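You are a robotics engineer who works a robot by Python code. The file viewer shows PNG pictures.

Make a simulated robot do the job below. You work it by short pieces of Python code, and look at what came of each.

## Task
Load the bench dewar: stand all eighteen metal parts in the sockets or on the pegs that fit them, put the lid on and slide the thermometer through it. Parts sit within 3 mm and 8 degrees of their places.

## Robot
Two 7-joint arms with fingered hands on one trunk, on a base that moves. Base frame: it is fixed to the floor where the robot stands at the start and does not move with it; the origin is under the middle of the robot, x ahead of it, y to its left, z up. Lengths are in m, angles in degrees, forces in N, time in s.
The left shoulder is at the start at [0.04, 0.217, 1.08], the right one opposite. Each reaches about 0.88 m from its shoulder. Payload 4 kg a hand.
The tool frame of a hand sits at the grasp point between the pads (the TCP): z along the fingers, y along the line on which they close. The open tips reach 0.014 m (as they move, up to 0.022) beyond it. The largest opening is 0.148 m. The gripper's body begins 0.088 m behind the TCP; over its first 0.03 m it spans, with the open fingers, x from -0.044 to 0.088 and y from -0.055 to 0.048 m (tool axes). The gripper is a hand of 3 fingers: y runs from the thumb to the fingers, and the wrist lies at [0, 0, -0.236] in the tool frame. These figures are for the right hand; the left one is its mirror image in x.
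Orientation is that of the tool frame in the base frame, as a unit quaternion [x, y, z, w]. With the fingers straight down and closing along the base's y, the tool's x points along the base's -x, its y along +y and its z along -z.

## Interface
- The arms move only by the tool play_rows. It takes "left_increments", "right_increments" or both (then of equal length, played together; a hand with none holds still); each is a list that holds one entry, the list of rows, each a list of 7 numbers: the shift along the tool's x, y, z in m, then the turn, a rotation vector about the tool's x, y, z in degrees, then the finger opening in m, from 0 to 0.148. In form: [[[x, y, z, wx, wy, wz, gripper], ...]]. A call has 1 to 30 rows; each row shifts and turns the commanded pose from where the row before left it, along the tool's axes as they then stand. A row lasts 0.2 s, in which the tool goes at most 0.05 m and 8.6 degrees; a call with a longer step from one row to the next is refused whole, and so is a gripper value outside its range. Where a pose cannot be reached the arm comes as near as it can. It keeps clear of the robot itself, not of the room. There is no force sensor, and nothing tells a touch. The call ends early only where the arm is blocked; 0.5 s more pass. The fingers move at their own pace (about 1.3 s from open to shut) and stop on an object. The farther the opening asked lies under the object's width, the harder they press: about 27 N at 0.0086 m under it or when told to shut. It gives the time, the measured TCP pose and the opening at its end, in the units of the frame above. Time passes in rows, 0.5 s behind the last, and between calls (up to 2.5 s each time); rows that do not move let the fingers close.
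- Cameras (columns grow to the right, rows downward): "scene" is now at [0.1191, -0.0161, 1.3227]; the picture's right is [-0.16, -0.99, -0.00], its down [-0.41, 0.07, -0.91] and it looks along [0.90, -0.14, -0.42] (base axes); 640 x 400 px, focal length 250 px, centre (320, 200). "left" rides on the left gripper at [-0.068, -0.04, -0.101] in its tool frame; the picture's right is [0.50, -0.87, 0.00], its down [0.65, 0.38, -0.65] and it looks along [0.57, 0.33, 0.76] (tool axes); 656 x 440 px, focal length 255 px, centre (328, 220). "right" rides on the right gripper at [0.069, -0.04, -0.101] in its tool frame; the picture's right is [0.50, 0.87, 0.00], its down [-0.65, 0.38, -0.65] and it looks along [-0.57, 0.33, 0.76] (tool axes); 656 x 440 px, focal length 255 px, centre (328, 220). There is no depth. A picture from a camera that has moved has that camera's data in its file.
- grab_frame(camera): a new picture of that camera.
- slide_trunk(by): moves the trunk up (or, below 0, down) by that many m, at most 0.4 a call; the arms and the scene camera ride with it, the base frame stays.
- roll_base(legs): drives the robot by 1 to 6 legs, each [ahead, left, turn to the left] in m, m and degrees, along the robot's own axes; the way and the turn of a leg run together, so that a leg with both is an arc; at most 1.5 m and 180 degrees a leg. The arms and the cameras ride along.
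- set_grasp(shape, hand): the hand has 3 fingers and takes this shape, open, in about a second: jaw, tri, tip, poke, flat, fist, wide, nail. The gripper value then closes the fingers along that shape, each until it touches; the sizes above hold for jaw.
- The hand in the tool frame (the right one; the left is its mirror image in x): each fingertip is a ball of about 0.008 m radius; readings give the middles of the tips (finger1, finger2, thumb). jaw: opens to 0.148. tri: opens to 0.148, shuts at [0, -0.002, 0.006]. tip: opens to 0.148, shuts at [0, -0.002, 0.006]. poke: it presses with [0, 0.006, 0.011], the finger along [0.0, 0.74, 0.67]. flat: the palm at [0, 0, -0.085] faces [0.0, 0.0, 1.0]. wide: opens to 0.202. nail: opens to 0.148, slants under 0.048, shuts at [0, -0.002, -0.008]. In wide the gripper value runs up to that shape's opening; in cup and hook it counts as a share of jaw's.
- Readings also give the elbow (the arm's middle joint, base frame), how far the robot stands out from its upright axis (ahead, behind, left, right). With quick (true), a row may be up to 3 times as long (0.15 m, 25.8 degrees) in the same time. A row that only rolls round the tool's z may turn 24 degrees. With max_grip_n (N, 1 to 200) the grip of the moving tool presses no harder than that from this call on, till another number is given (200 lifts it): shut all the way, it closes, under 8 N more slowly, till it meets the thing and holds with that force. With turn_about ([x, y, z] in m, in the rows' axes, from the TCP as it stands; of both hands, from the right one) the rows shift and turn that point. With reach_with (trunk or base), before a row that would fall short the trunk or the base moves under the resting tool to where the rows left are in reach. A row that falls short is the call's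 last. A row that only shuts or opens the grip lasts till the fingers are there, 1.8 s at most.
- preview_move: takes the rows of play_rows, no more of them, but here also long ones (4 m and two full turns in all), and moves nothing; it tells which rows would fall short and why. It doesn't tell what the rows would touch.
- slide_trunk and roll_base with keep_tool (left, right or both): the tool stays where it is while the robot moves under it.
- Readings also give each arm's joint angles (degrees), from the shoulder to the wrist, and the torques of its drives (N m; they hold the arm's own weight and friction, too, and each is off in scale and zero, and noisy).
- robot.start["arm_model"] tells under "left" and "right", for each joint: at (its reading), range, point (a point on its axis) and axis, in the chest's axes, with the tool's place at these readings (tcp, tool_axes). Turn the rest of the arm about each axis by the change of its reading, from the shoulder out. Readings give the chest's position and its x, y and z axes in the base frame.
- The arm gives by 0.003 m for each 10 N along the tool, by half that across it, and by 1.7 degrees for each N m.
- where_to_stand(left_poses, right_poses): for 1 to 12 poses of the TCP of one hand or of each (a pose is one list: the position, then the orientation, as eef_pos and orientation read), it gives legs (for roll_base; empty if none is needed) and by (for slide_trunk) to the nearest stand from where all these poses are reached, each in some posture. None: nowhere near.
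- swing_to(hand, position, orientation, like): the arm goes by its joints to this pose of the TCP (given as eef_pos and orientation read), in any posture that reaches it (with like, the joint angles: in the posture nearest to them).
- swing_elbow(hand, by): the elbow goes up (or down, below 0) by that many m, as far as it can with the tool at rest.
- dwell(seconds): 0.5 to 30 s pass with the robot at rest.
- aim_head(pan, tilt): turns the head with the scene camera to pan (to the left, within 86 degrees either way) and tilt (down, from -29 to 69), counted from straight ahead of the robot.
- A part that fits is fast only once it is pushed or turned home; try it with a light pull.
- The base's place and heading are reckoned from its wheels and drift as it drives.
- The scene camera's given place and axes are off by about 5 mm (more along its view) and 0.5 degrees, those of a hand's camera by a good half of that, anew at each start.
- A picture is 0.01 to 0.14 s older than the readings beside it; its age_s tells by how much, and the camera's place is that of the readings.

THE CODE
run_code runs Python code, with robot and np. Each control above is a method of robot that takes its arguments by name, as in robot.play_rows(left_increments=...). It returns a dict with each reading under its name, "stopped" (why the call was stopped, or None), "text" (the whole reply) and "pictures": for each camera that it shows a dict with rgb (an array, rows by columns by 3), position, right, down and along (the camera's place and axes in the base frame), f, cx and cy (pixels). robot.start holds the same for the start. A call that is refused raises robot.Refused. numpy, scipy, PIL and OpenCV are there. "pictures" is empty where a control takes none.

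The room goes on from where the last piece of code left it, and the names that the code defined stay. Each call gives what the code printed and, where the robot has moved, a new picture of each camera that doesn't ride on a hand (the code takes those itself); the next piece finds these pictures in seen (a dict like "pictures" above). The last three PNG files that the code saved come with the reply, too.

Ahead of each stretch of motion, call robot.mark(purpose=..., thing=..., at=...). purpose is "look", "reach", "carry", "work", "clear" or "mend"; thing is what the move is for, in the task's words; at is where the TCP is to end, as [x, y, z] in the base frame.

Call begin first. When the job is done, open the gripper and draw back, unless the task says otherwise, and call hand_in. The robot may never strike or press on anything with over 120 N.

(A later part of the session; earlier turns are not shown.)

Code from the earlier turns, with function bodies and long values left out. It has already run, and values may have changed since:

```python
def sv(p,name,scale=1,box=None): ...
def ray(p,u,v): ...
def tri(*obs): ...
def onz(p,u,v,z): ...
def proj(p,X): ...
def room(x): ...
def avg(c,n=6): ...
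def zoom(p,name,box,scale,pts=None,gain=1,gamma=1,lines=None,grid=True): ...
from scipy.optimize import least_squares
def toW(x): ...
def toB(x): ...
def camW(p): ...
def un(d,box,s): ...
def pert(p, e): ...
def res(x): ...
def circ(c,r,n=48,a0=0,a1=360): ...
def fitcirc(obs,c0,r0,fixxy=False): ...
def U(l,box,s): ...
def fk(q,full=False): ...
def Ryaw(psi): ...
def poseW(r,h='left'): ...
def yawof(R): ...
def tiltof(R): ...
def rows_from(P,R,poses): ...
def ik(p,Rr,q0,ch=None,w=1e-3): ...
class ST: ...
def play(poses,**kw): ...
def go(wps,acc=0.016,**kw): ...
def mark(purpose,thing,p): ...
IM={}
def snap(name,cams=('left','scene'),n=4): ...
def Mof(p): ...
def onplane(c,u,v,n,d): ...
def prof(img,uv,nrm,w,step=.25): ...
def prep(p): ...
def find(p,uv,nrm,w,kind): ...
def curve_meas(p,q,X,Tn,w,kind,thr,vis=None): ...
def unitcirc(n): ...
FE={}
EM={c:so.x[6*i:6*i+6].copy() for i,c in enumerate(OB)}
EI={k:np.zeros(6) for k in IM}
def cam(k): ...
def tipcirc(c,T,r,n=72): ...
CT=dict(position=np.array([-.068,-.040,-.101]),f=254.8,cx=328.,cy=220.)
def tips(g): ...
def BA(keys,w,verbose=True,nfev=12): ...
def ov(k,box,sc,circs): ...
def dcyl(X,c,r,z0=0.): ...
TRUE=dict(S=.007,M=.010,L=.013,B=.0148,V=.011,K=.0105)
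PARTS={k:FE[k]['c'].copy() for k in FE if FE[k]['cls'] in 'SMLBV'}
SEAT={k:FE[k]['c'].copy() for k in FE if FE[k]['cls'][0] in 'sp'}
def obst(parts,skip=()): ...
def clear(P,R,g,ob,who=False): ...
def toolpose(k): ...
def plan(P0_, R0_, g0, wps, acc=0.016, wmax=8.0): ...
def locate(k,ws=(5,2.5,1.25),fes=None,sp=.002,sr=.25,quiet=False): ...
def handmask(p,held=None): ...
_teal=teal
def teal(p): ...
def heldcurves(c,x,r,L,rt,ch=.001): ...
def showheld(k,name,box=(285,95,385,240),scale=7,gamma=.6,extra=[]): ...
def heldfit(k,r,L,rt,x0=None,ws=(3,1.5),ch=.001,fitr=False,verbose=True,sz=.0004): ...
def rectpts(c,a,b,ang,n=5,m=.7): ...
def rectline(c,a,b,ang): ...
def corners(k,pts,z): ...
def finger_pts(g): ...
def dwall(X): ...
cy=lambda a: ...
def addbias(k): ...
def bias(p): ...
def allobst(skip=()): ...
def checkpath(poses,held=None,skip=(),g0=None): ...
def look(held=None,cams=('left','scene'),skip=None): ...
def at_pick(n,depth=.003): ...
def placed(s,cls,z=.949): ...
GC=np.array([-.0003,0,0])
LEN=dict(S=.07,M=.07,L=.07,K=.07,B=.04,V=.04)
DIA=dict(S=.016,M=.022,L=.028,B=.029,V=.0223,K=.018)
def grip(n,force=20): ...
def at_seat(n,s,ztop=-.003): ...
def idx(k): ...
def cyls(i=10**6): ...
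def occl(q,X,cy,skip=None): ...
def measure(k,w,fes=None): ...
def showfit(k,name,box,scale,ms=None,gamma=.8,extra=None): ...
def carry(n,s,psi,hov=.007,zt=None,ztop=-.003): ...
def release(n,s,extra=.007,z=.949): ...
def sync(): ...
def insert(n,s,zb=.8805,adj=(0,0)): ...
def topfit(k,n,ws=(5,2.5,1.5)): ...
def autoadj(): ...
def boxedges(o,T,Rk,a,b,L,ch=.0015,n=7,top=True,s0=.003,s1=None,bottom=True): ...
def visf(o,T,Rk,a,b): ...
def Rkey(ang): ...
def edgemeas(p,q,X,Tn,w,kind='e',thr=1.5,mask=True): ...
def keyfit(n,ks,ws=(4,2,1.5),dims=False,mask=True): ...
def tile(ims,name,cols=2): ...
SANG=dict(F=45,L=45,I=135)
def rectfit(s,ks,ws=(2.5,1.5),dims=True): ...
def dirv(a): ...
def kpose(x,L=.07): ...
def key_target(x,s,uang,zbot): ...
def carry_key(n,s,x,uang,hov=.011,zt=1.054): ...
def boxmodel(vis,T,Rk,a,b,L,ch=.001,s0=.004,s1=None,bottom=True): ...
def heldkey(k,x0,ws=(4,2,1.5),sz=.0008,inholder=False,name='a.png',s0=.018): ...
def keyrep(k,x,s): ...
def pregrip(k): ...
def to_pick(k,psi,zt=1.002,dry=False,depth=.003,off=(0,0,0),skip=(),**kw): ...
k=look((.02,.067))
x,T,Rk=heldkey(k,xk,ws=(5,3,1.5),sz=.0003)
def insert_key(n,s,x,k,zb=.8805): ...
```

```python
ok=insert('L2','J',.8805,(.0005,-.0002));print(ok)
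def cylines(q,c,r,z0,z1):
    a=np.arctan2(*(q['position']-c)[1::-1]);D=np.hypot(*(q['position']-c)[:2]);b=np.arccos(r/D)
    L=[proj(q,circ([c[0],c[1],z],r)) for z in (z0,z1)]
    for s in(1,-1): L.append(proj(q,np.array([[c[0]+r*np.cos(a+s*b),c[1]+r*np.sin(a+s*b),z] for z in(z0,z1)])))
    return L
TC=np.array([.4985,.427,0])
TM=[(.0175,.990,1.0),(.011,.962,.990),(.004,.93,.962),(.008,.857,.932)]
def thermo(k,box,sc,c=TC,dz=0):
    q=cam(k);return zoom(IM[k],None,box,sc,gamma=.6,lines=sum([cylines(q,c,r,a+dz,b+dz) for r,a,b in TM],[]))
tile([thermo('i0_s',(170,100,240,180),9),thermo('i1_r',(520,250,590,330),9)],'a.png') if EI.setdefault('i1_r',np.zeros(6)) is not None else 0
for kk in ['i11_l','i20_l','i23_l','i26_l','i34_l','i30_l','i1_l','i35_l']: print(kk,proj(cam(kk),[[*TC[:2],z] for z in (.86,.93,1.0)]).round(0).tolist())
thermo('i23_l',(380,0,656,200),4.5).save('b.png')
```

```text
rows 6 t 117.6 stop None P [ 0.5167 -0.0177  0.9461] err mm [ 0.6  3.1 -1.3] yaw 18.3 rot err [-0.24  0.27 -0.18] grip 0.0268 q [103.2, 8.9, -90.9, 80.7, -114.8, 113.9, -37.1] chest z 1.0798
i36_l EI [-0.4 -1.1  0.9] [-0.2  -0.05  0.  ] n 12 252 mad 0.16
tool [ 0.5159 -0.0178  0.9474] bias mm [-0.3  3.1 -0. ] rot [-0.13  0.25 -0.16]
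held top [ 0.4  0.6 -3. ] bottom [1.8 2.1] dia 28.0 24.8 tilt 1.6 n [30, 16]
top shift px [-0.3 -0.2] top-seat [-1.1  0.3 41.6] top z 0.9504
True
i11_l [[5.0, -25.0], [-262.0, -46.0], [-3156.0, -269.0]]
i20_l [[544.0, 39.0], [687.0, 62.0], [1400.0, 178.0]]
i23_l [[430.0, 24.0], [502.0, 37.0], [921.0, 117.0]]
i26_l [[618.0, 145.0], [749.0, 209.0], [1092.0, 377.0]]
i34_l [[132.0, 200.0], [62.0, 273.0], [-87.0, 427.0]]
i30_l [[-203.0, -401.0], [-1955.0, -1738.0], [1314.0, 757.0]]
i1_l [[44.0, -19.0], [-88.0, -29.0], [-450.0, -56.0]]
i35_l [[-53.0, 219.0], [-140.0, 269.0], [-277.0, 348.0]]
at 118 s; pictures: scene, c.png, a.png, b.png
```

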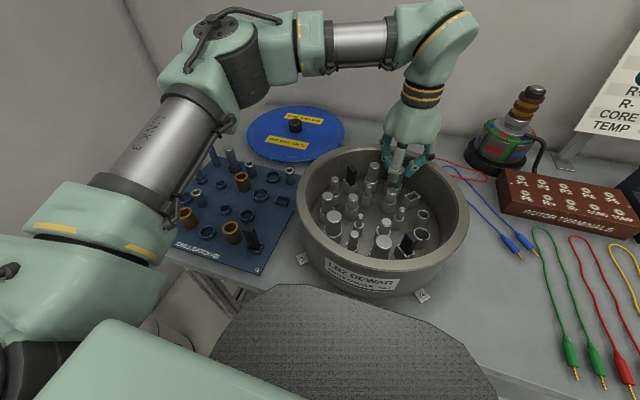

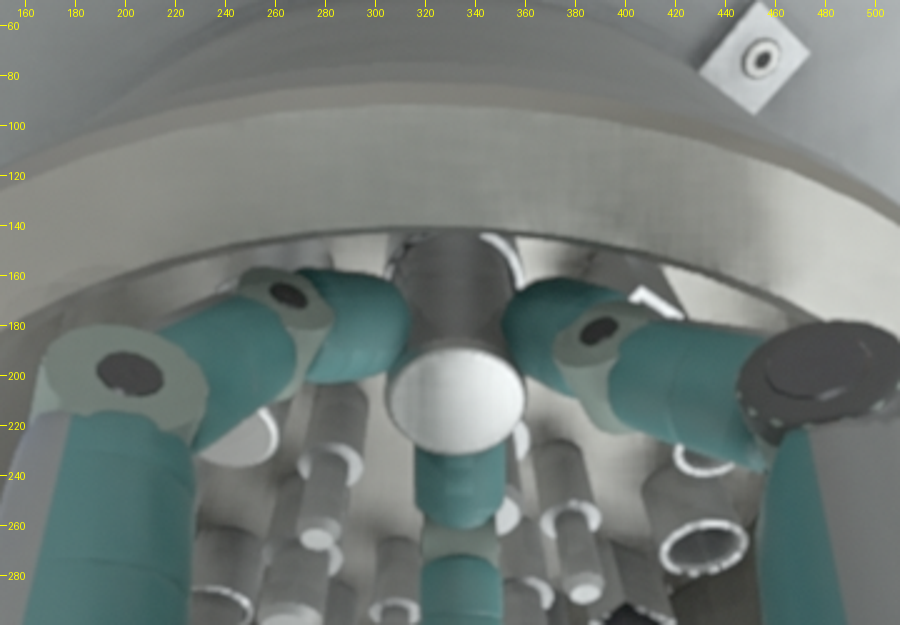

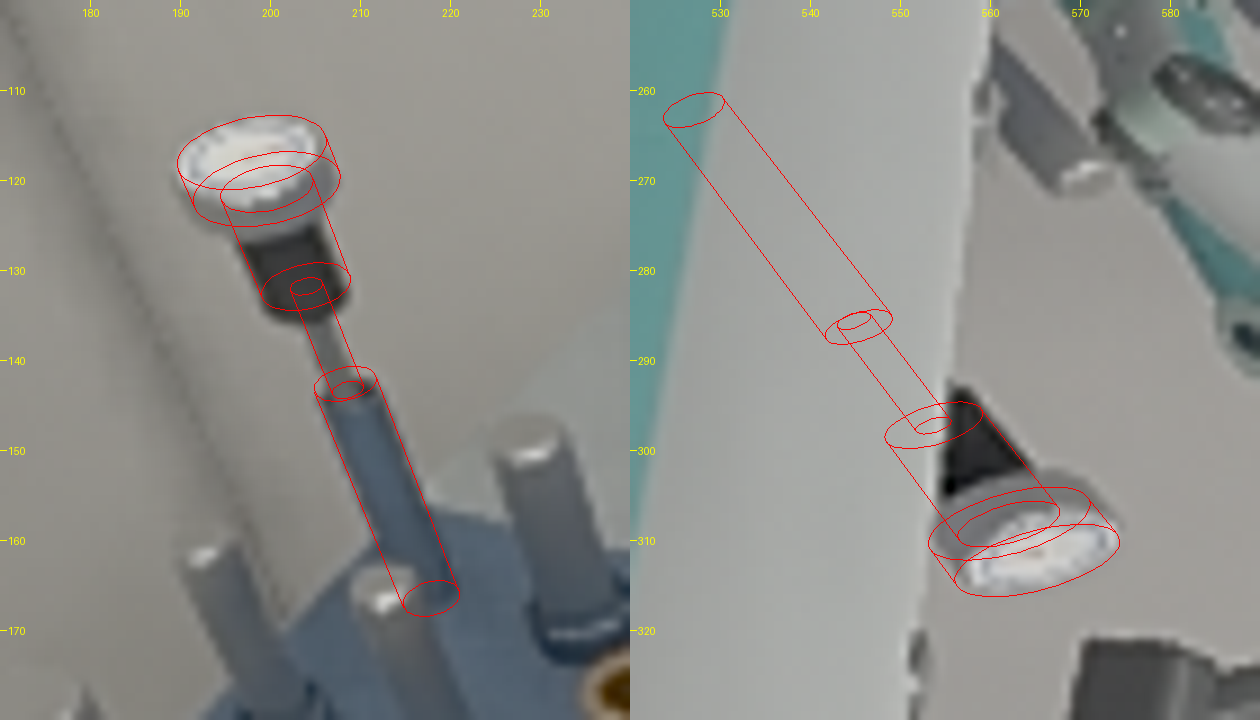

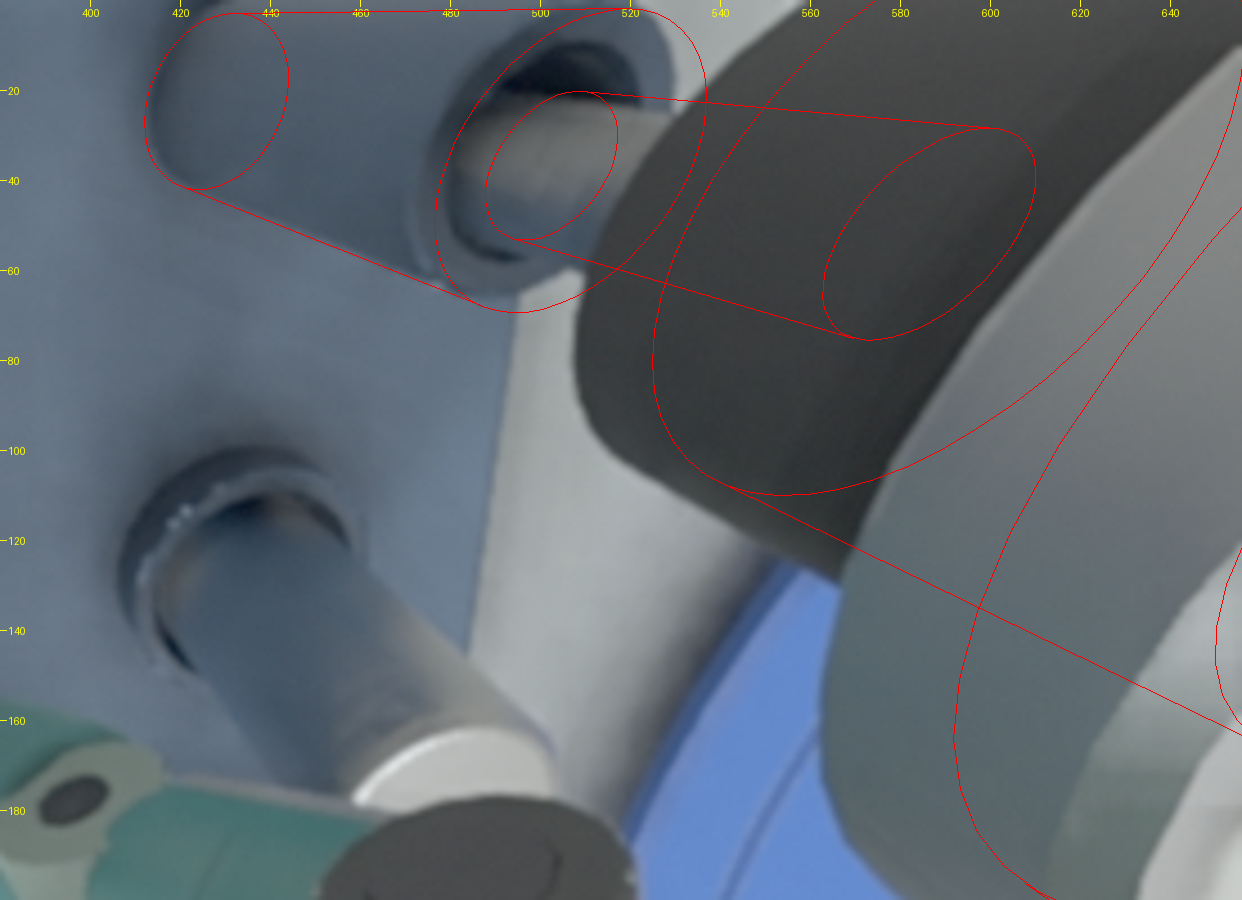

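```python
THP=np.array([.4975,.427,.9995])
def obst(parts,skip=()):
    o={k:(c,TRUE[k[0]],0) for k,c in parts.items() if k not in skip}
    for i in range(1,7):
        if 'p%d'%i not in skip:o['p%d'%i]=(SEAT['p%d'%i],.0095 if i%2 else .0055,0)
    if 'T' not in skip: o['T']=(THP,.0185,THP[2]-.013);o['T2']=(THP,.0115,0)
    return o
print([(ps,round(clear(PARTS['M1']-[0,0,.003],Ryaw(ps),.034,allobst(('M1',)))*1e3,1)) for ps in (-10,0,5,10,15,20)])
release('L2','J');r=to_pick('M1',5);at_pick('M1');zoom(IM[ST.k[:-1]+'s'],'c.png',(160,60,320,220),5,gamma=.7)
```

```text
[(-10, np.float64(8.6)), (0, np.float64(8.5)), (5, np.float64(8.5)), (10, np.float64(8.5)), (15, np.float64(8.6)), (20, np.float64(5.3))]
rows 1 t 119.1 stop None P [ 0.5166 -0.0177  0.9462] err mm [ 0.5  3.2 -1.2] yaw 18.3 rot err [-0.24  0.27 -0.18] grip 0.0339 q [103.2, 8.9, -90.9, 80.6, -114.8, 113.9, -37.1] chest z 1.0798
[[-0.021, 0.0119, 0.0055], [0.0212, 0.012, 0.006], [-0.0002, -0.0254, 0.0058]]
clear fingers [(2.6, 'inJ', 0), (25.5, 'wall', 5), (5.7, 'M1', 14)] 
rows 15 t 123.3 stop None P [0.4982 0.3742 0.9255] err mm [-1.2  3.8  3. ] yaw 5.1 rot err [-0.14  0.08  0.09] grip 0.0344 q [110.9, 58.1, -105.9, 93.8, -115.2, 111.1, -86.7] chest z 1.0811
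i37_l EI [-0.3  1.2  0.9] [-0.12 -0.   -0.05] n 9 219 mad 0.26
tool [0.4987 0.3746 0.9253] bias mm [-0.7  4.2  2.8] rot [-0.07 -0.07  0.17]
M1 top [0.4984 0.3733 0.927 ] vs map [-0.1  0.1  0. ] dia 19.3 30
correction mm [-0.3 -1.3 -1.2]
at 123 s; pictures: scene, a.png, c.png
```

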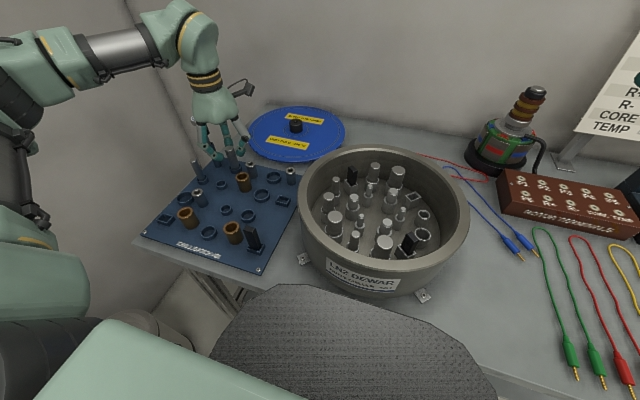

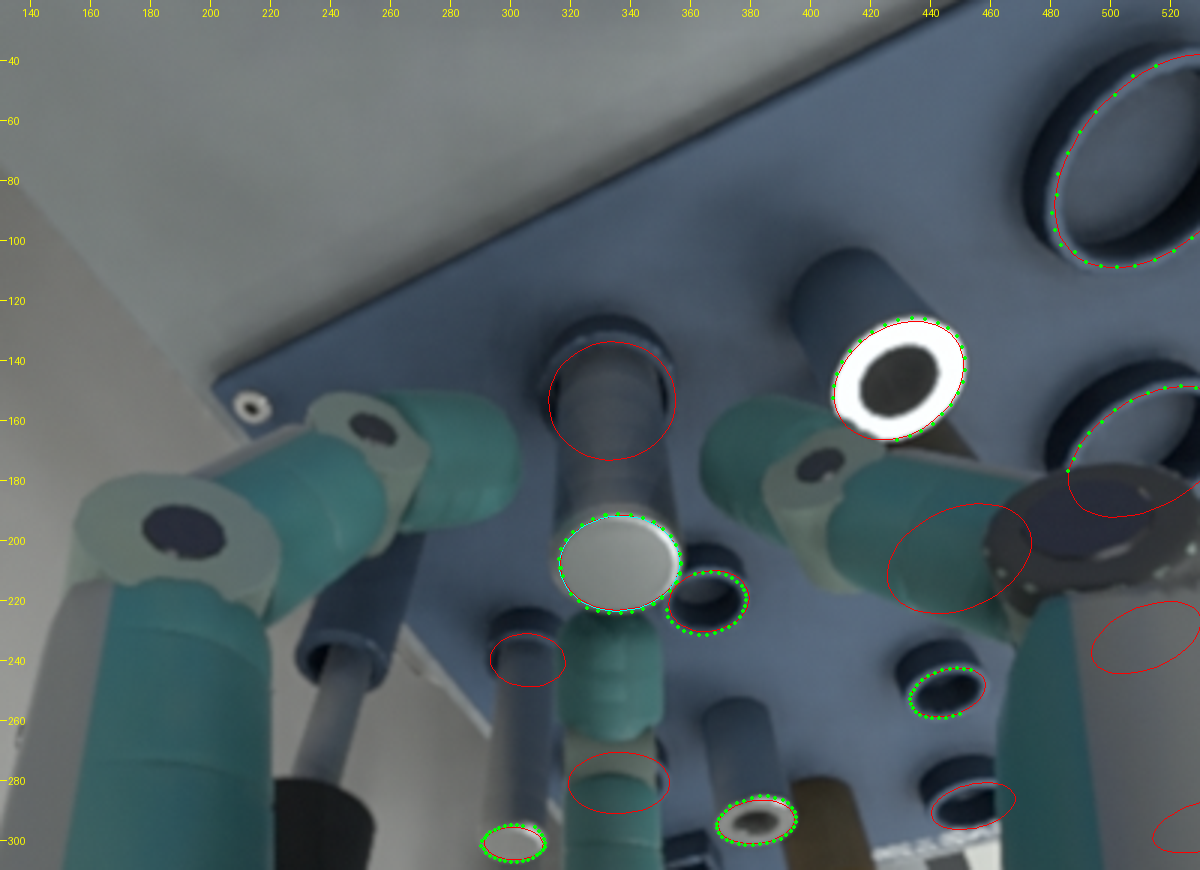

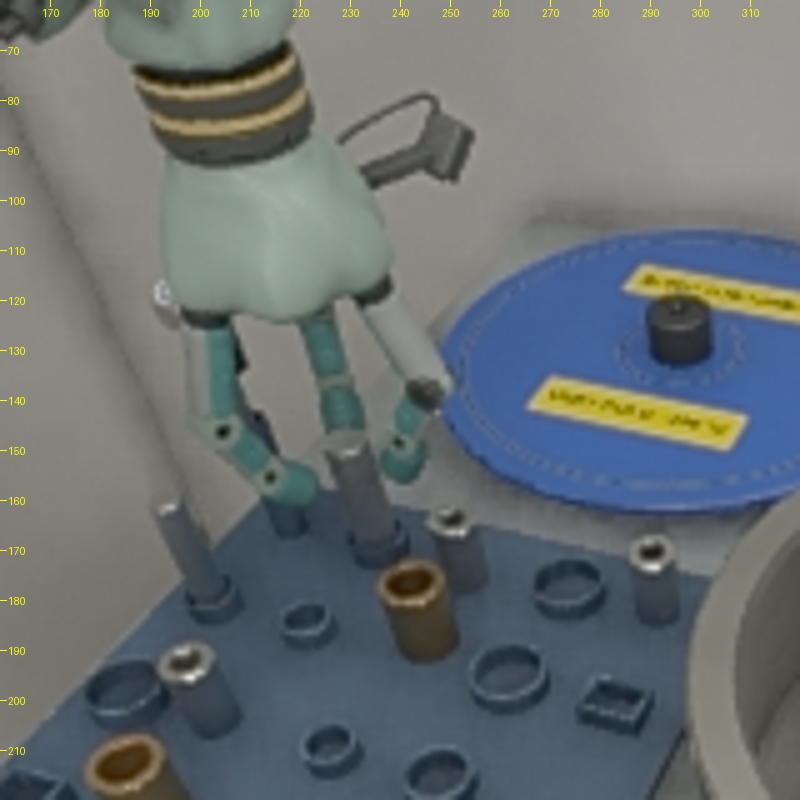

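```python
grip('M1');carry('M1','G',40,hov=.008);at_seat('M1','G')
```

```text
rows 2 t 124.6 stop None P [0.4989 0.3729 0.9223] err mm [0.1 3.8 1.1] yaw 5.1 rot err [-0.07  0.22  0.09] grip 0.0192 q [110.5, 58.0, -105.7, 94.1, -115.2, 110.8, -86.1] chest z 1.0811
[[-0.0138, 0.0072, 0.0058], [0.0141, 0.0081, 0.0051], [-0.0006, -0.0152, 0.005]]
clear fingers [(9.3, 'T', 0), (75.6, 'wall', 9), (22.0, 'wall', 19)] ('part', [(25.2, 'T', 2), (23.3, 'wall', 9), (25.2, 'inF', 16)])
rows 18 t 128.7 stop None P [ 0.4019 -0.0849  0.9834] err mm [-0.2 -0.1  1.2] yaw 39.7 rot err [-0.1   0.35 -0.35] grip 0.0192 q [104.6, 1.7, -81.1, 94.9, -115.8, 120.8, 3.8] chest z 1.0795
i38_l EI [-0.1  1.  -0.8] [-0.06 -0.03  0.01] n 10 243 mad 0.15
tool [ 0.4022 -0.0851  0.984 ] bias mm [ 0.1 -0.3  1.8] rot [ 0.    0.21 -0.33]
held top [ 1.4  1.3 -3.3] bottom [0.5 0.7] dia 22.0 19.3 tilt 0.9 n [30, 30]
bottom-seat [-0.9 -2.8  8.5] top-seat [-1.8 -2.9 78.5]
at 129 s; pictures: scene, a.png, b.png
```

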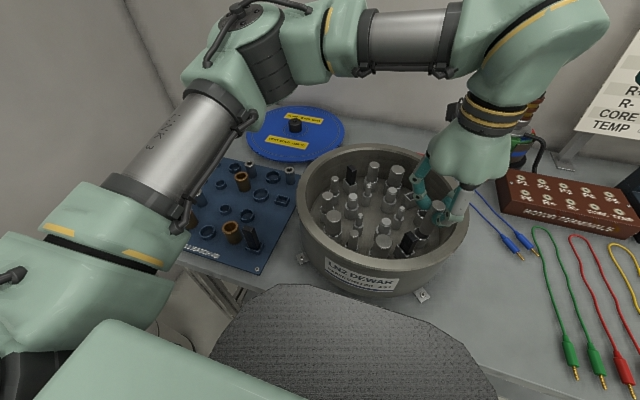

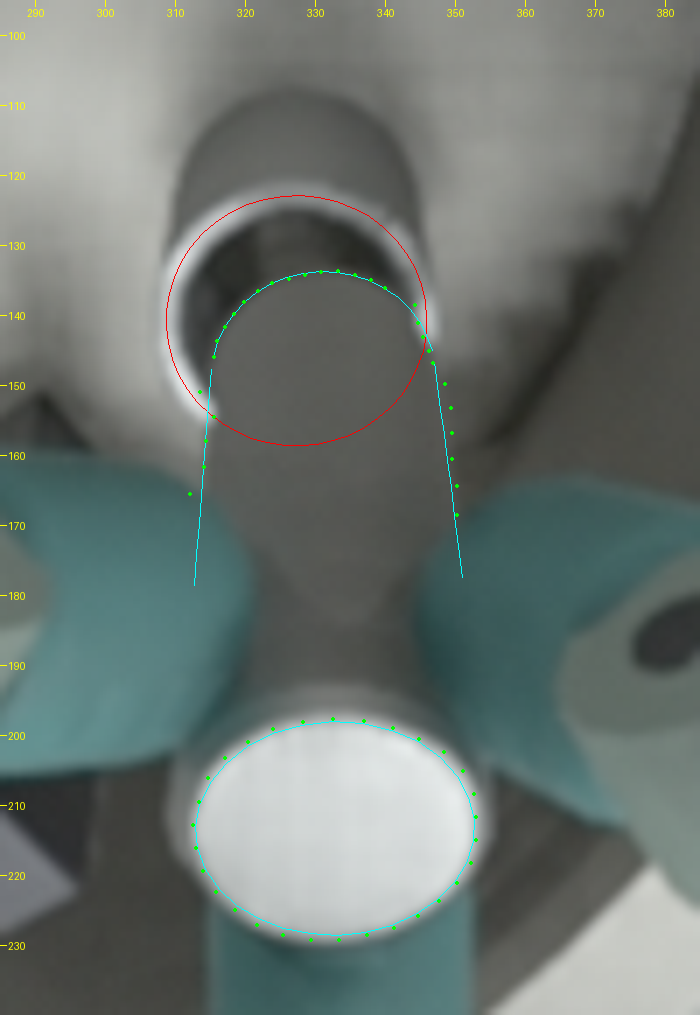

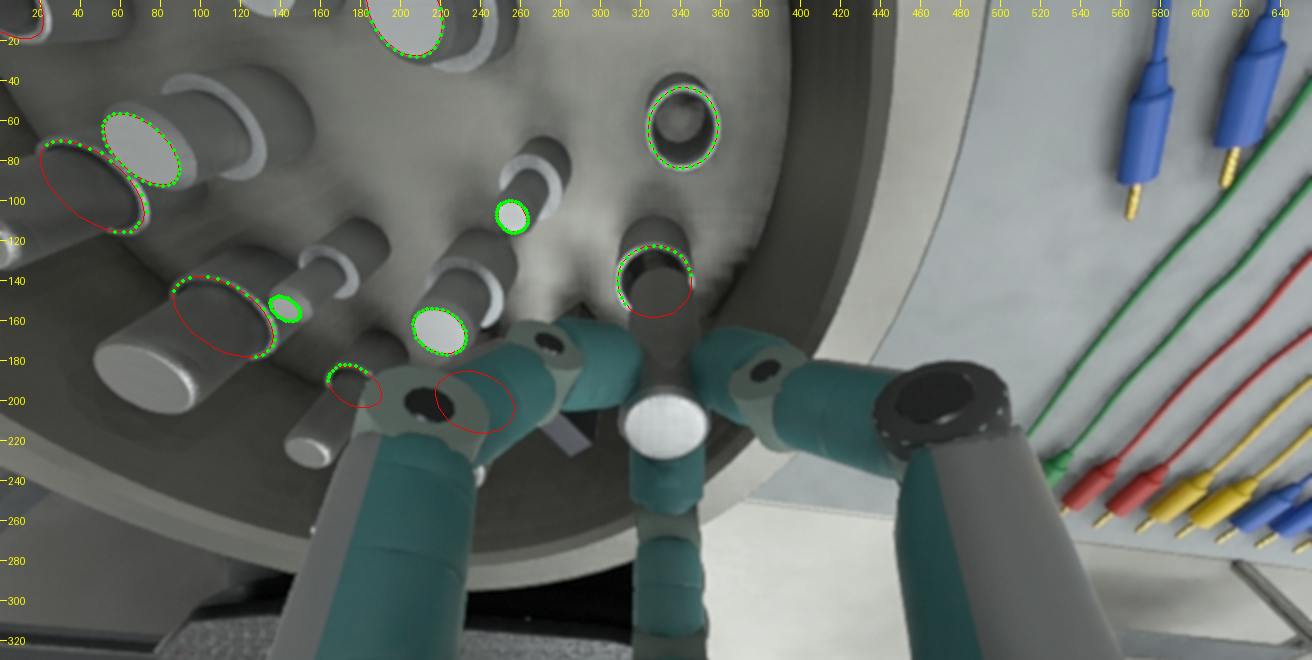

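```python
def heldfit(k,r,L,rt,x0=None,ws=(3,1.5),ch=.001,fitr=False,verbose=True,sz=.0004,sxy=.002):
    p=IM[k];c=pert(CT,EM['left']);x=np.array(x0 if x0 is not None else [0,0,-.003,0,0],float);xp=x.copy();r0,rt0=r,rt
    for w in ws:
        top,body,mid=heldcurves(c,x,r,L,rt,ch);D=[]
        for (X,Tn),kind,thr in [(top,'-',5),(body,'e',1.5)]:
            uv=proj(c,X);d=proj(c,X+Tn*1e-4)-uv;d/=np.linalg.norm(d,axis=1)[:,None];n=np.stack([d[:,1],-d[:,0]],1)
            ce=uv.mean(0) if kind=='-' else proj(c,mid);n*=np.sign(((uv-ce)*n).sum(1))[:,None]
            off,s=find(p,uv,n,w,kind);ok=s>thr;pt=uv+n*off[:,None]
            if kind=='e':
                m=_teal(p);ok&=~m[np.clip(uv[:,1].astype(int),0,439),np.clip(uv[:,0].astype(int),0,655)]
            D.append((ok,pt,n,np.minimum(1,s/6)))
        def f(y):
            t,b,_=heldcurves(c,y,y[5],L,y[6],ch);o=[(y[:5]-xp)/np.array([sxy,sxy,sz,.004,.004]),[(y[5]-r0)/(.002 if fitr else .0001),(y[6]-rt0)/.0006]]
            for (X,_),(ok,uv,n,wt),bs in zip([t,b],D,[.5,0]):
                d=((((proj(c,X)-uv)*n).sum(1)+bs)/(.4*max(1,w/2)))[ok];o.append(np.sign(d)*np.sqrt(np.log1p(d*d))*wt[ok]**.5)
            return np.concatenate(o)
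        s=least_squares(f,[*x,r,rt],x_scale=1e-3);x=s.x[:5];r=s.x[5];rt=s.x[6]
    p['hx']=(x,r,L,rt,ch);p['hm']=[(0,0,d[1][d[0]]) for d in D]
    if verbose: print('held top',(x[:3]*1e3).round(1),'bottom',(x[3:]*1e3).round(1),'dia %.1f %.1f'%(2e3*r,2e3*rt),'tilt %.1f'%np.degrees(np.hypot(*(x[3:]-x[:2]))/L),'n',[int(d[0].sum()) for d in D])
    return x
def seatfit(n,s,k,ztop=-.0035,ws=(4,2,1.5)):
    cl=n[0];L=LEN[cl];Pa,Ra=toolpose(k)
    x=heldfit(k,DIA[cl]/2,L,DIA[cl]/2-(.0015 if cl in 'SML' else .0001),[GC[0],GC[1],ztop,GC[0],GC[1]],ws=ws,ch=.001 if cl in 'SML' else 0,sz=.001,sxy=.0007)
    ST.Bw=Pa+Ra@np.array([x[3],x[4],x[2]+L]);ST.Tw=Pa+Ra@x[:3];ST.x=x;ST.k=k
    print('bottom-seat',((ST.Bw-FE[s]['c'])*1e3).round(1),'top-seat',((ST.Tw-FE[s]['c'])*1e3).round(1))
def at_seat(n,s,ztop=-.0035):
    cl=n[0];k=look((DIA[cl]/2,LEN[cl]+ztop));addbias(k);seatfit(n,s,k,ztop)
    showheld(k,'a.png');showfit(k,'b.png',(0,0,656,330),2,IM[k]['ms'])
seatfit('M1','G',ST.k)
if insert('M1','G',.8805,(0.0002,-.001)):
    release('M1','G');r=to_pick('S1',45);at_pick('S1')
```

```text
held top [ 0.3  0.7 -4.9] bottom [-0.   0.4] dia 22.0 18.9 tilt 0.4 n [30, 27]
bottom-seat [-0.4 -2.7 10. ] top-seat [-0.5 -2.6 80. ]
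rows 6 t 131.0 stop None P [ 0.4029 -0.0807  0.9464] err mm [0.3 1.9 2.6] yaw 39.5 rot err [-0.19  0.28 -0.46] grip 0.0194 q [100.4, 2.6, -83.0, 98.2, -118.2, 117.7, 7.0] chest z 1.0795
i39_l EI [ 1.1 -1.1  0.5] [-0.13  0.03 -0.01] n 6 130 mad 0.12
tool [ 0.4023 -0.0815  0.9457] bias mm [-0.4  1.1  1.9] rot [-0.07  0.21 -0.36]
held top [-0.   0.7 -5.2] bottom [-3.6  0.7] dia 22.1 19.2 tilt 2.9 n [30, 21]
top shift px [-0.3  0. ] top-seat [-0.2  1.1 42.1] top z 0.9509
rows 1 t 131.9 stop None P [ 0.4009 -0.0804  0.9464] err mm [-1.7  2.3  2.6] yaw 39.7 rot err [-0.1   0.35 -0.35] grip 0.0298 q [100.5, 2.7, -83.0, 98.2, -118.1, 117.8, 6.9] chest z 1.0795
[[-0.0179, 0.0099, 0.0057], [0.0174, 0.0104, 0.0052], [-0.0002, -0.0193, 0.0038]]
clear fingers [(2.6, 'inG', 0), (25.7, 'wall', 8), (5.5, 'S1', 17)] 
rows 18 t 136.7 stop None P [0.4364 0.4259 0.9236] err mm [1.1 1.5 1.7] yaw 45.0 rot err [ 0.02  0.16 -0.03] grip 0.0275 q [111.6, 70.6, -102.6, 102.8, -121.3, 118.2, -53.0] chest z 1.0781
i40_l EI [0.8 0.1 0.7] [0.03 0.05 0.07] n 2 28 mad 0.10
tool [0.4366 0.4257 0.9241] bias mm [1.2 1.3 2.2] rot [-0.07 -0.   -0.13]
S1 top [0.4349 0.4267 0.927 ] vs map [ 0.2 -1.1  0. ] dia 13.1 17
correction mm [-1.6  1.  -0.1]
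at 137 s; pictures: scene, c.png, a.png
```

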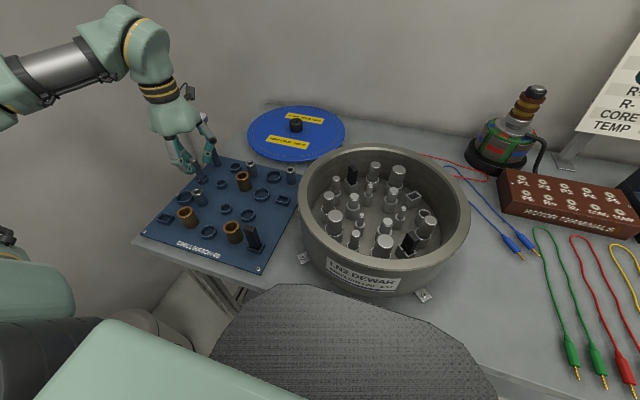

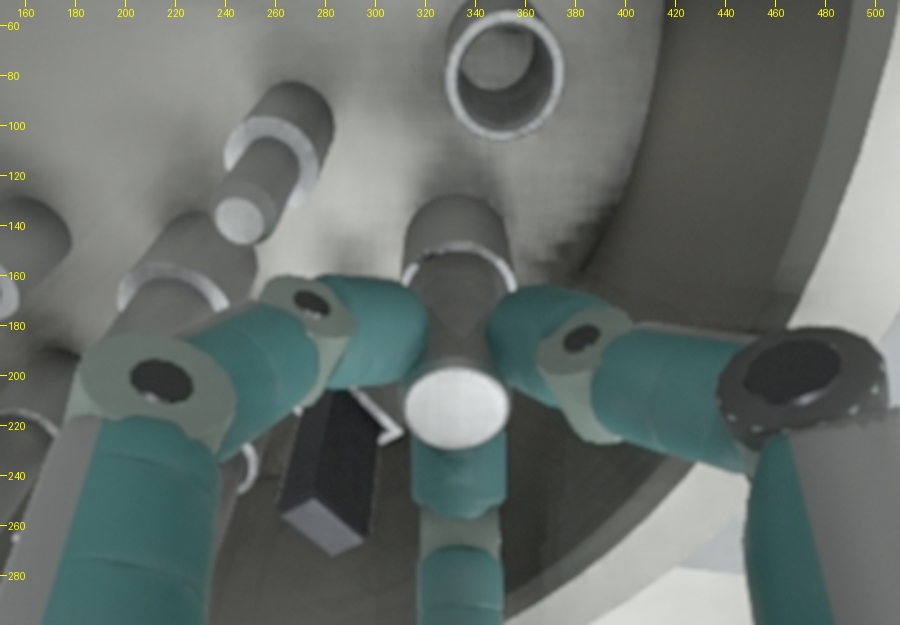

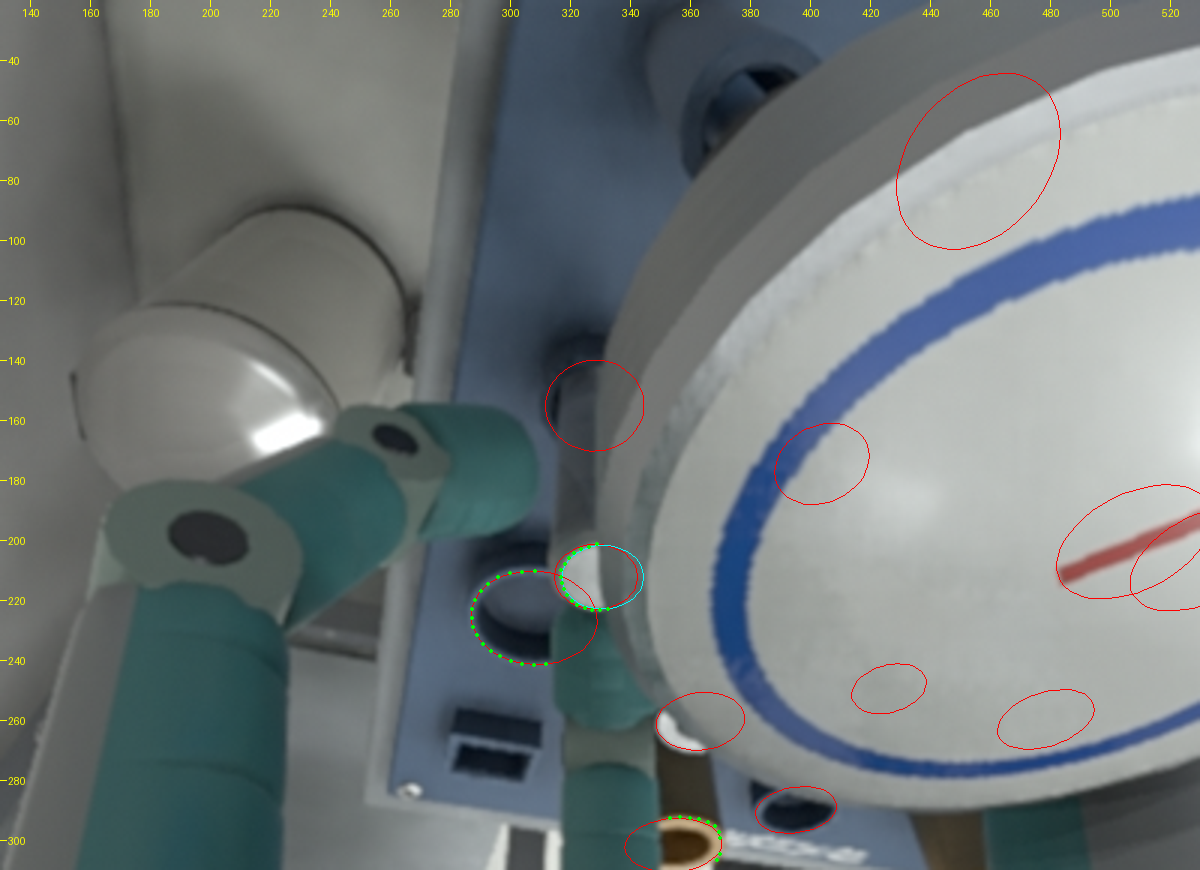

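```python
grip('S1');carry('S1','H',68,hov=.008);at_seat('S1','H');zoom(IM[ST.k[:-1]+'s'],'c.png',(160,80,320,220),5,gamma=.7)
```

```text
rows 2 t 138.1 stop None P [0.4363 0.428  0.9228] err mm [2.8 2.9 1. ] yaw 45.0 rot err [ 0.02  0.16 -0.03] grip 0.0098 q [111.7, 70.9, -102.6, 103.1, -121.4, 118.3, -53.1] chest z 1.078
[[-0.0124, 0.0069, 0.0058], [0.0125, 0.0073, 0.0051], [0.0009, -0.0121, 0.0064]]
clear fingers [(11.8, 'T', 0), (75.6, 'wall', 10), (23.6, 'wall', 20)] ('part', [(36.8, 'T', 3), (23.3, 'wall', 10), (29.0, 'inG', 17)])
rows 19 t 143.2 stop None P [ 0.4514 -0.0806  0.9833] err mm [1.3 3.2 1.1] yaw 67.9 rot err [-0.1   0.24 -0.11] grip 0.0102 q [101.5, 1.3, -79.1, 85.1, -124.4, 127.3, 18.9] chest z 1.0804
i41_l EI [ 0.5 -0.7  1. ] [-0.01  0.09  0.06] n 8 208 mad 0.11
tool [ 0.4514 -0.0803  0.983 ] bias mm [1.3 3.4 0.8] rot [-0.1   0.11 -0.04]
held top [-0.5  0.9 -4.8] bottom [-2.2 -2. ] dia 16.3 13.2 tilt 2.7 n [30, 29]
bottom-seat [3.8 3.5 9. ] top-seat [ 0.6  3.  79. ]
at 143 s; pictures: scene, a.png, b.png, c.png
```

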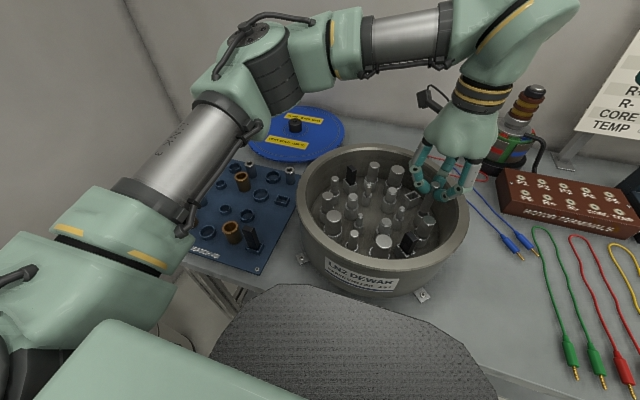

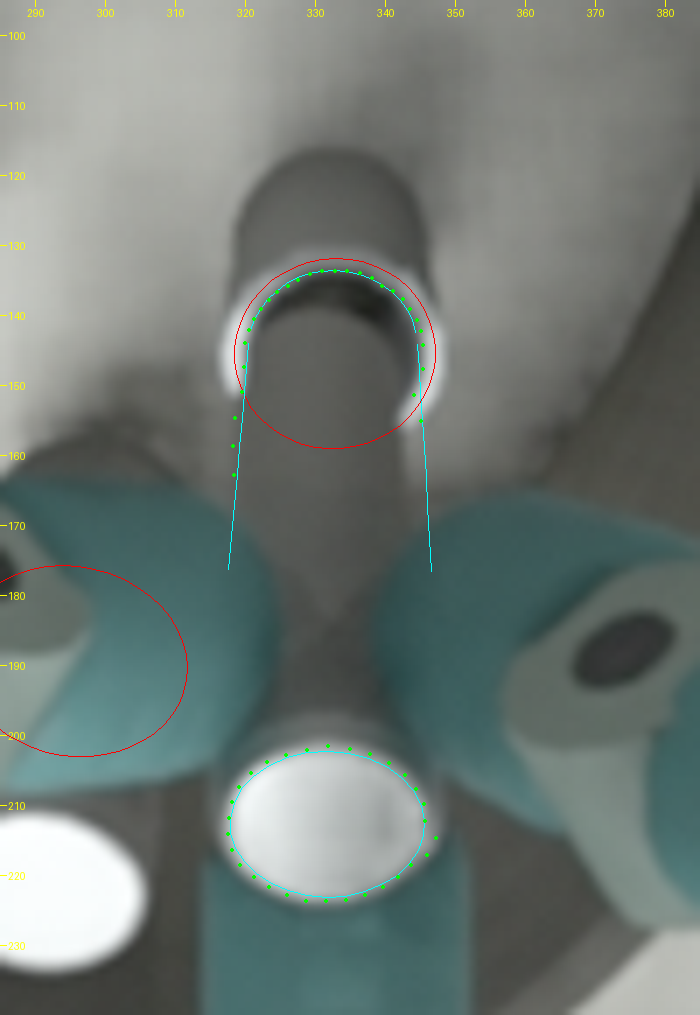

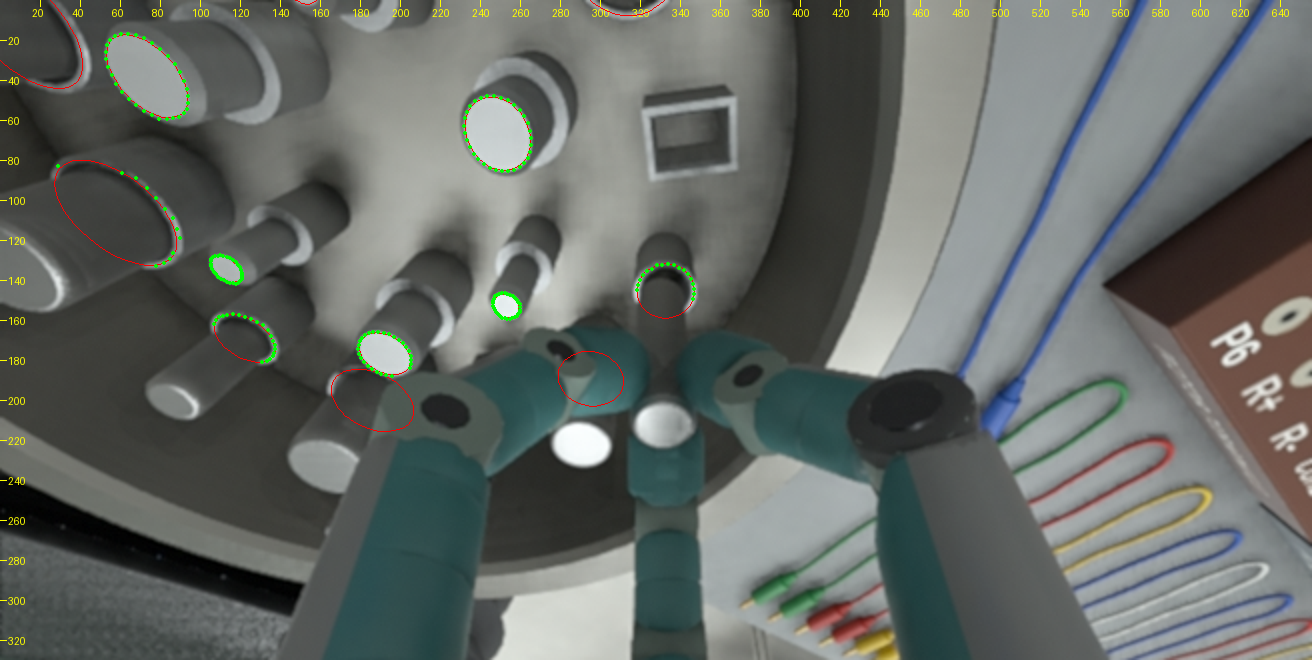

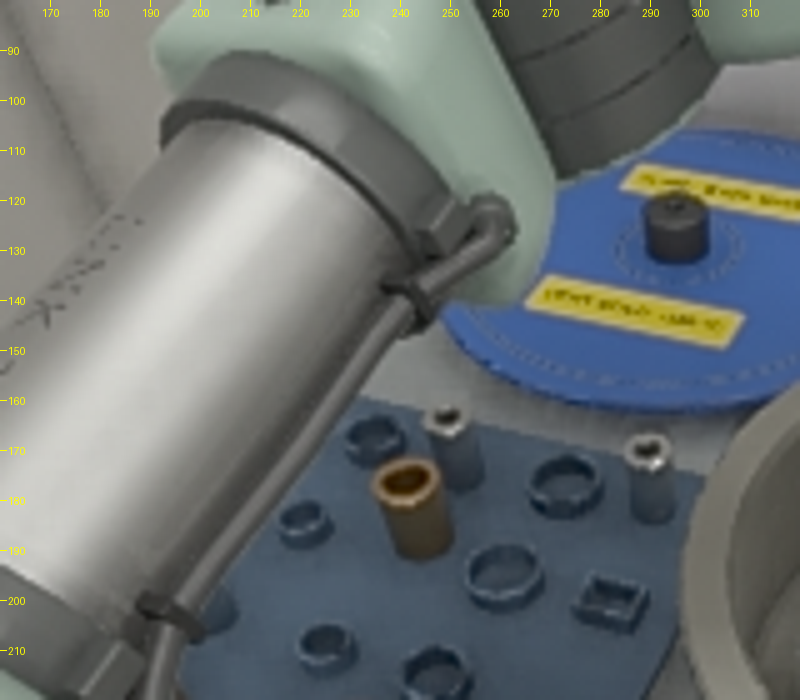

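```python
def botinit(u,v,x,r,L,ch=.001):
    c=pert(CT,EM['left']);X=onplane(c,u,v,np.array([0,0,1.]),x[2]+L-ch);d=c['position'][:2]-X[:2];return X[:2]-r*d/np.linalg.norm(d)
def seatfit(n,s,k,ztop=-.0035,ws=(4,2,1.5),arc=None):
    cl=n[0];L=LEN[cl];Pa,Ra=toolpose(k);x0=np.array([GC[0],GC[1],ztop,GC[0],GC[1]]);ch=.001 if cl in 'SML' else 0
    if arc: x0[3:]=botinit(*arc,x0,DIA[cl]/2,L,ch);ws=(1.5,1.25)
    x=heldfit(k,DIA[cl]/2,L,DIA[cl]/2-(.0015 if cl in 'SML' else .0001),x0,ws=ws,ch=ch,sz=.001,sxy=.0007)
    ST.Bw=Pa+Ra@np.array([x[3],x[4],x[2]+L]);ST.Tw=Pa+Ra@x[:3];ST.x=x;ST.k=k
    print('bottom-seat',((ST.Bw-FE[s]['c'])*1e3).round(1),'top-seat',((ST.Tw-FE[s]['c'])*1e3).round(1))
seatfit('S1','H',ST.k,-.0045,arc=(330.5,138.8));showheld(ST.k,'a.png')
```

```text
held top [-0.3  1.  -4.5] bottom [0.3 1.1] dia 15.8 12.9 tilt 0.5 n [28, 26]
bottom-seat [-0.   2.3  8.7] top-seat [ 0.4  2.9 78.7]
at 143 s; pictures: a.png
```

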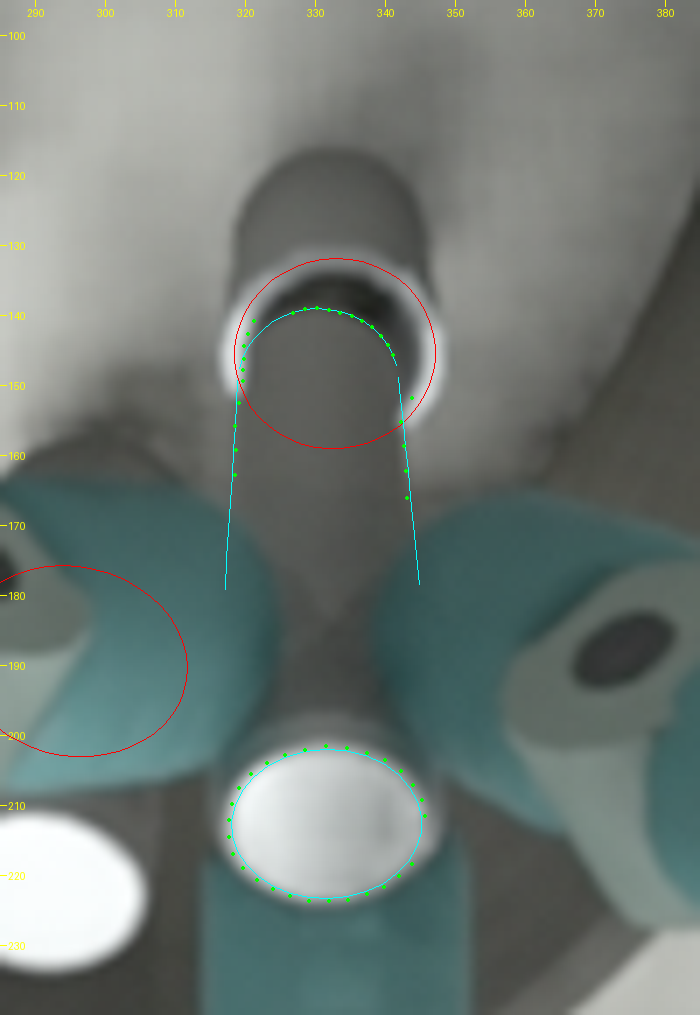

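```python
if insert('S1','H',.880,(0.0007,.0004)):
    release('S1','H')
    ps=to_pick('K3',59.8,off=.0075*dirv(90),skip=('K3',),dry=True)
    print(robot.preview_move(left_increments=[rows_from(ST.P,ST.R,ps)])['text'])
```

```text
rows 6 t 144.9 stop None P [ 0.4505 -0.0835  0.9467] err mm [0.2 2.7 2. ] yaw 67.9 rot err [-0.1   0.24 -0.11] grip 0.0102 q [97.5, 1.3, -80.4, 87.3, -126.3, 124.3, 22.0] chest z 1.0804
i42_l EI [ 0.1 -1.3 -0.4] [-0.06 -0.03  0.12] n 5 117 mad 0.10
tool [ 0.4508 -0.0832  0.9464] bias mm [0.5 2.9 1.7] rot [-0.12  0.16 -0.05]
held top [-0.2  1.  -4.5] bottom [-1.9  0.1] dia 15.8 13.1 tilt 1.5 n [30, 19]
top shift px [0.2 0.1] top-seat [-0.2 -0.1 42.1] top z 0.9509
rows 1 t 146.4 stop None P [ 0.4503 -0.0826  0.9455] err mm [0.1 3.5 0.8] yaw 67.9 rot err [-0.1   0.24 -0.11] grip 0.0243 q [97.5, 1.4, -80.4, 87.4, -126.3, 124.3, 22.0] chest z 1.0804
[[-0.0171, 0.0094, 0.0061], [0.017, 0.0096, 0.0064], [-0.0003, -0.0205, 0.0061]]
clear fingers [(2.0, 'inH', 0), (25.8, 'wall', 9), (14.5, 'B3', 15)] 
every row is in reach
left fingertips at the last pose, as now bent (base frame): [[0.895, -0.199, 0.917], [0.866, -0.216, 0.917], [0.896, -0.233, 0.917]]
at 146 s; pictures: scene, c.png
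```

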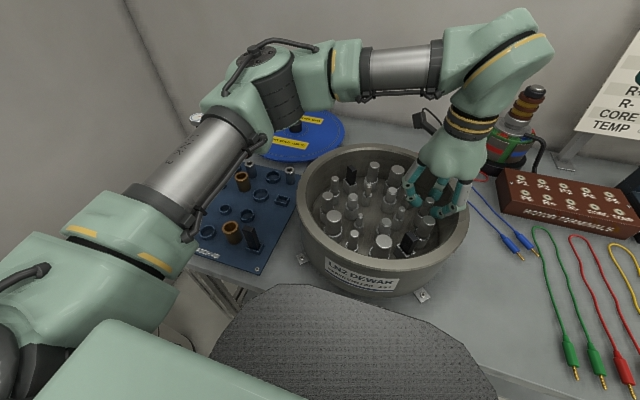

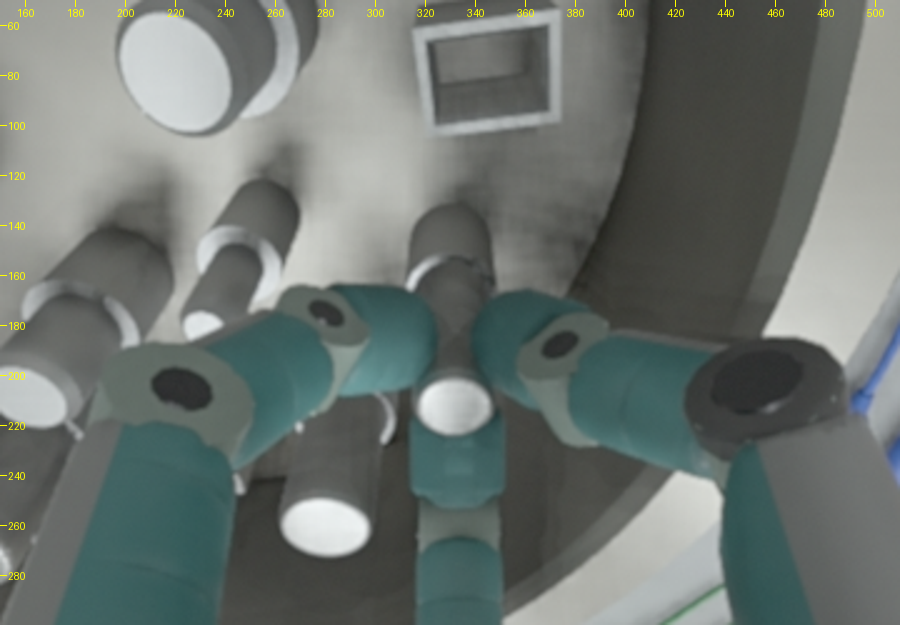

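```python
y=rectfit('I',['i41_l','i42_l','i35_l','i21_l']);SEAT['I'][:2]=y[:2];SANG['I']=np.degrees(y[2]*100)
r=to_pick('K3',59.8,off=.008*dirv(90),skip=('K3',),depth=.004)
k=look();ST.k=k;Pa,Ra=addbias(k);y,ims=keyfit('K3',[k]);tile(ims,'a.png');showfit(k,'b.png',(0,0,656,330),2,IM[k]['ms'])
```

```text
I [ 0.4919 -0.0591] ang 134.0 [24.7 16.6] [20, 17, 9, 20]
clear fingers [(2.0, 'inH', 0), (25.8, 'wall', 9), (13.4, 'B3', 15)] 
rows 14 t 150.3 stop None P [0.3061 0.2226 0.9226] err mm [0.5 3.4 1.6] yaw 59.8 rot err [-0.08  0.08  0.04] grip 0.0295 q [91.5, 54.7, -70.3, 143.1, -117.7, 127.0, 15.2] chest z 1.0763
i43_l EI [-0.6 -0.6  1.1] [-0.15  0.32  0.06] n 3 64 mad 0.29
tool [0.3061 0.2221 0.9219] bias mm [0.5 2.9 0.9] rot [-0.32 -0.14  0.13]
K3 [0.3048 0.2131] ang 91.0 dims [19.8 11.8  1.2]
at 150 s; pictures: scene, a.png, b.png
```

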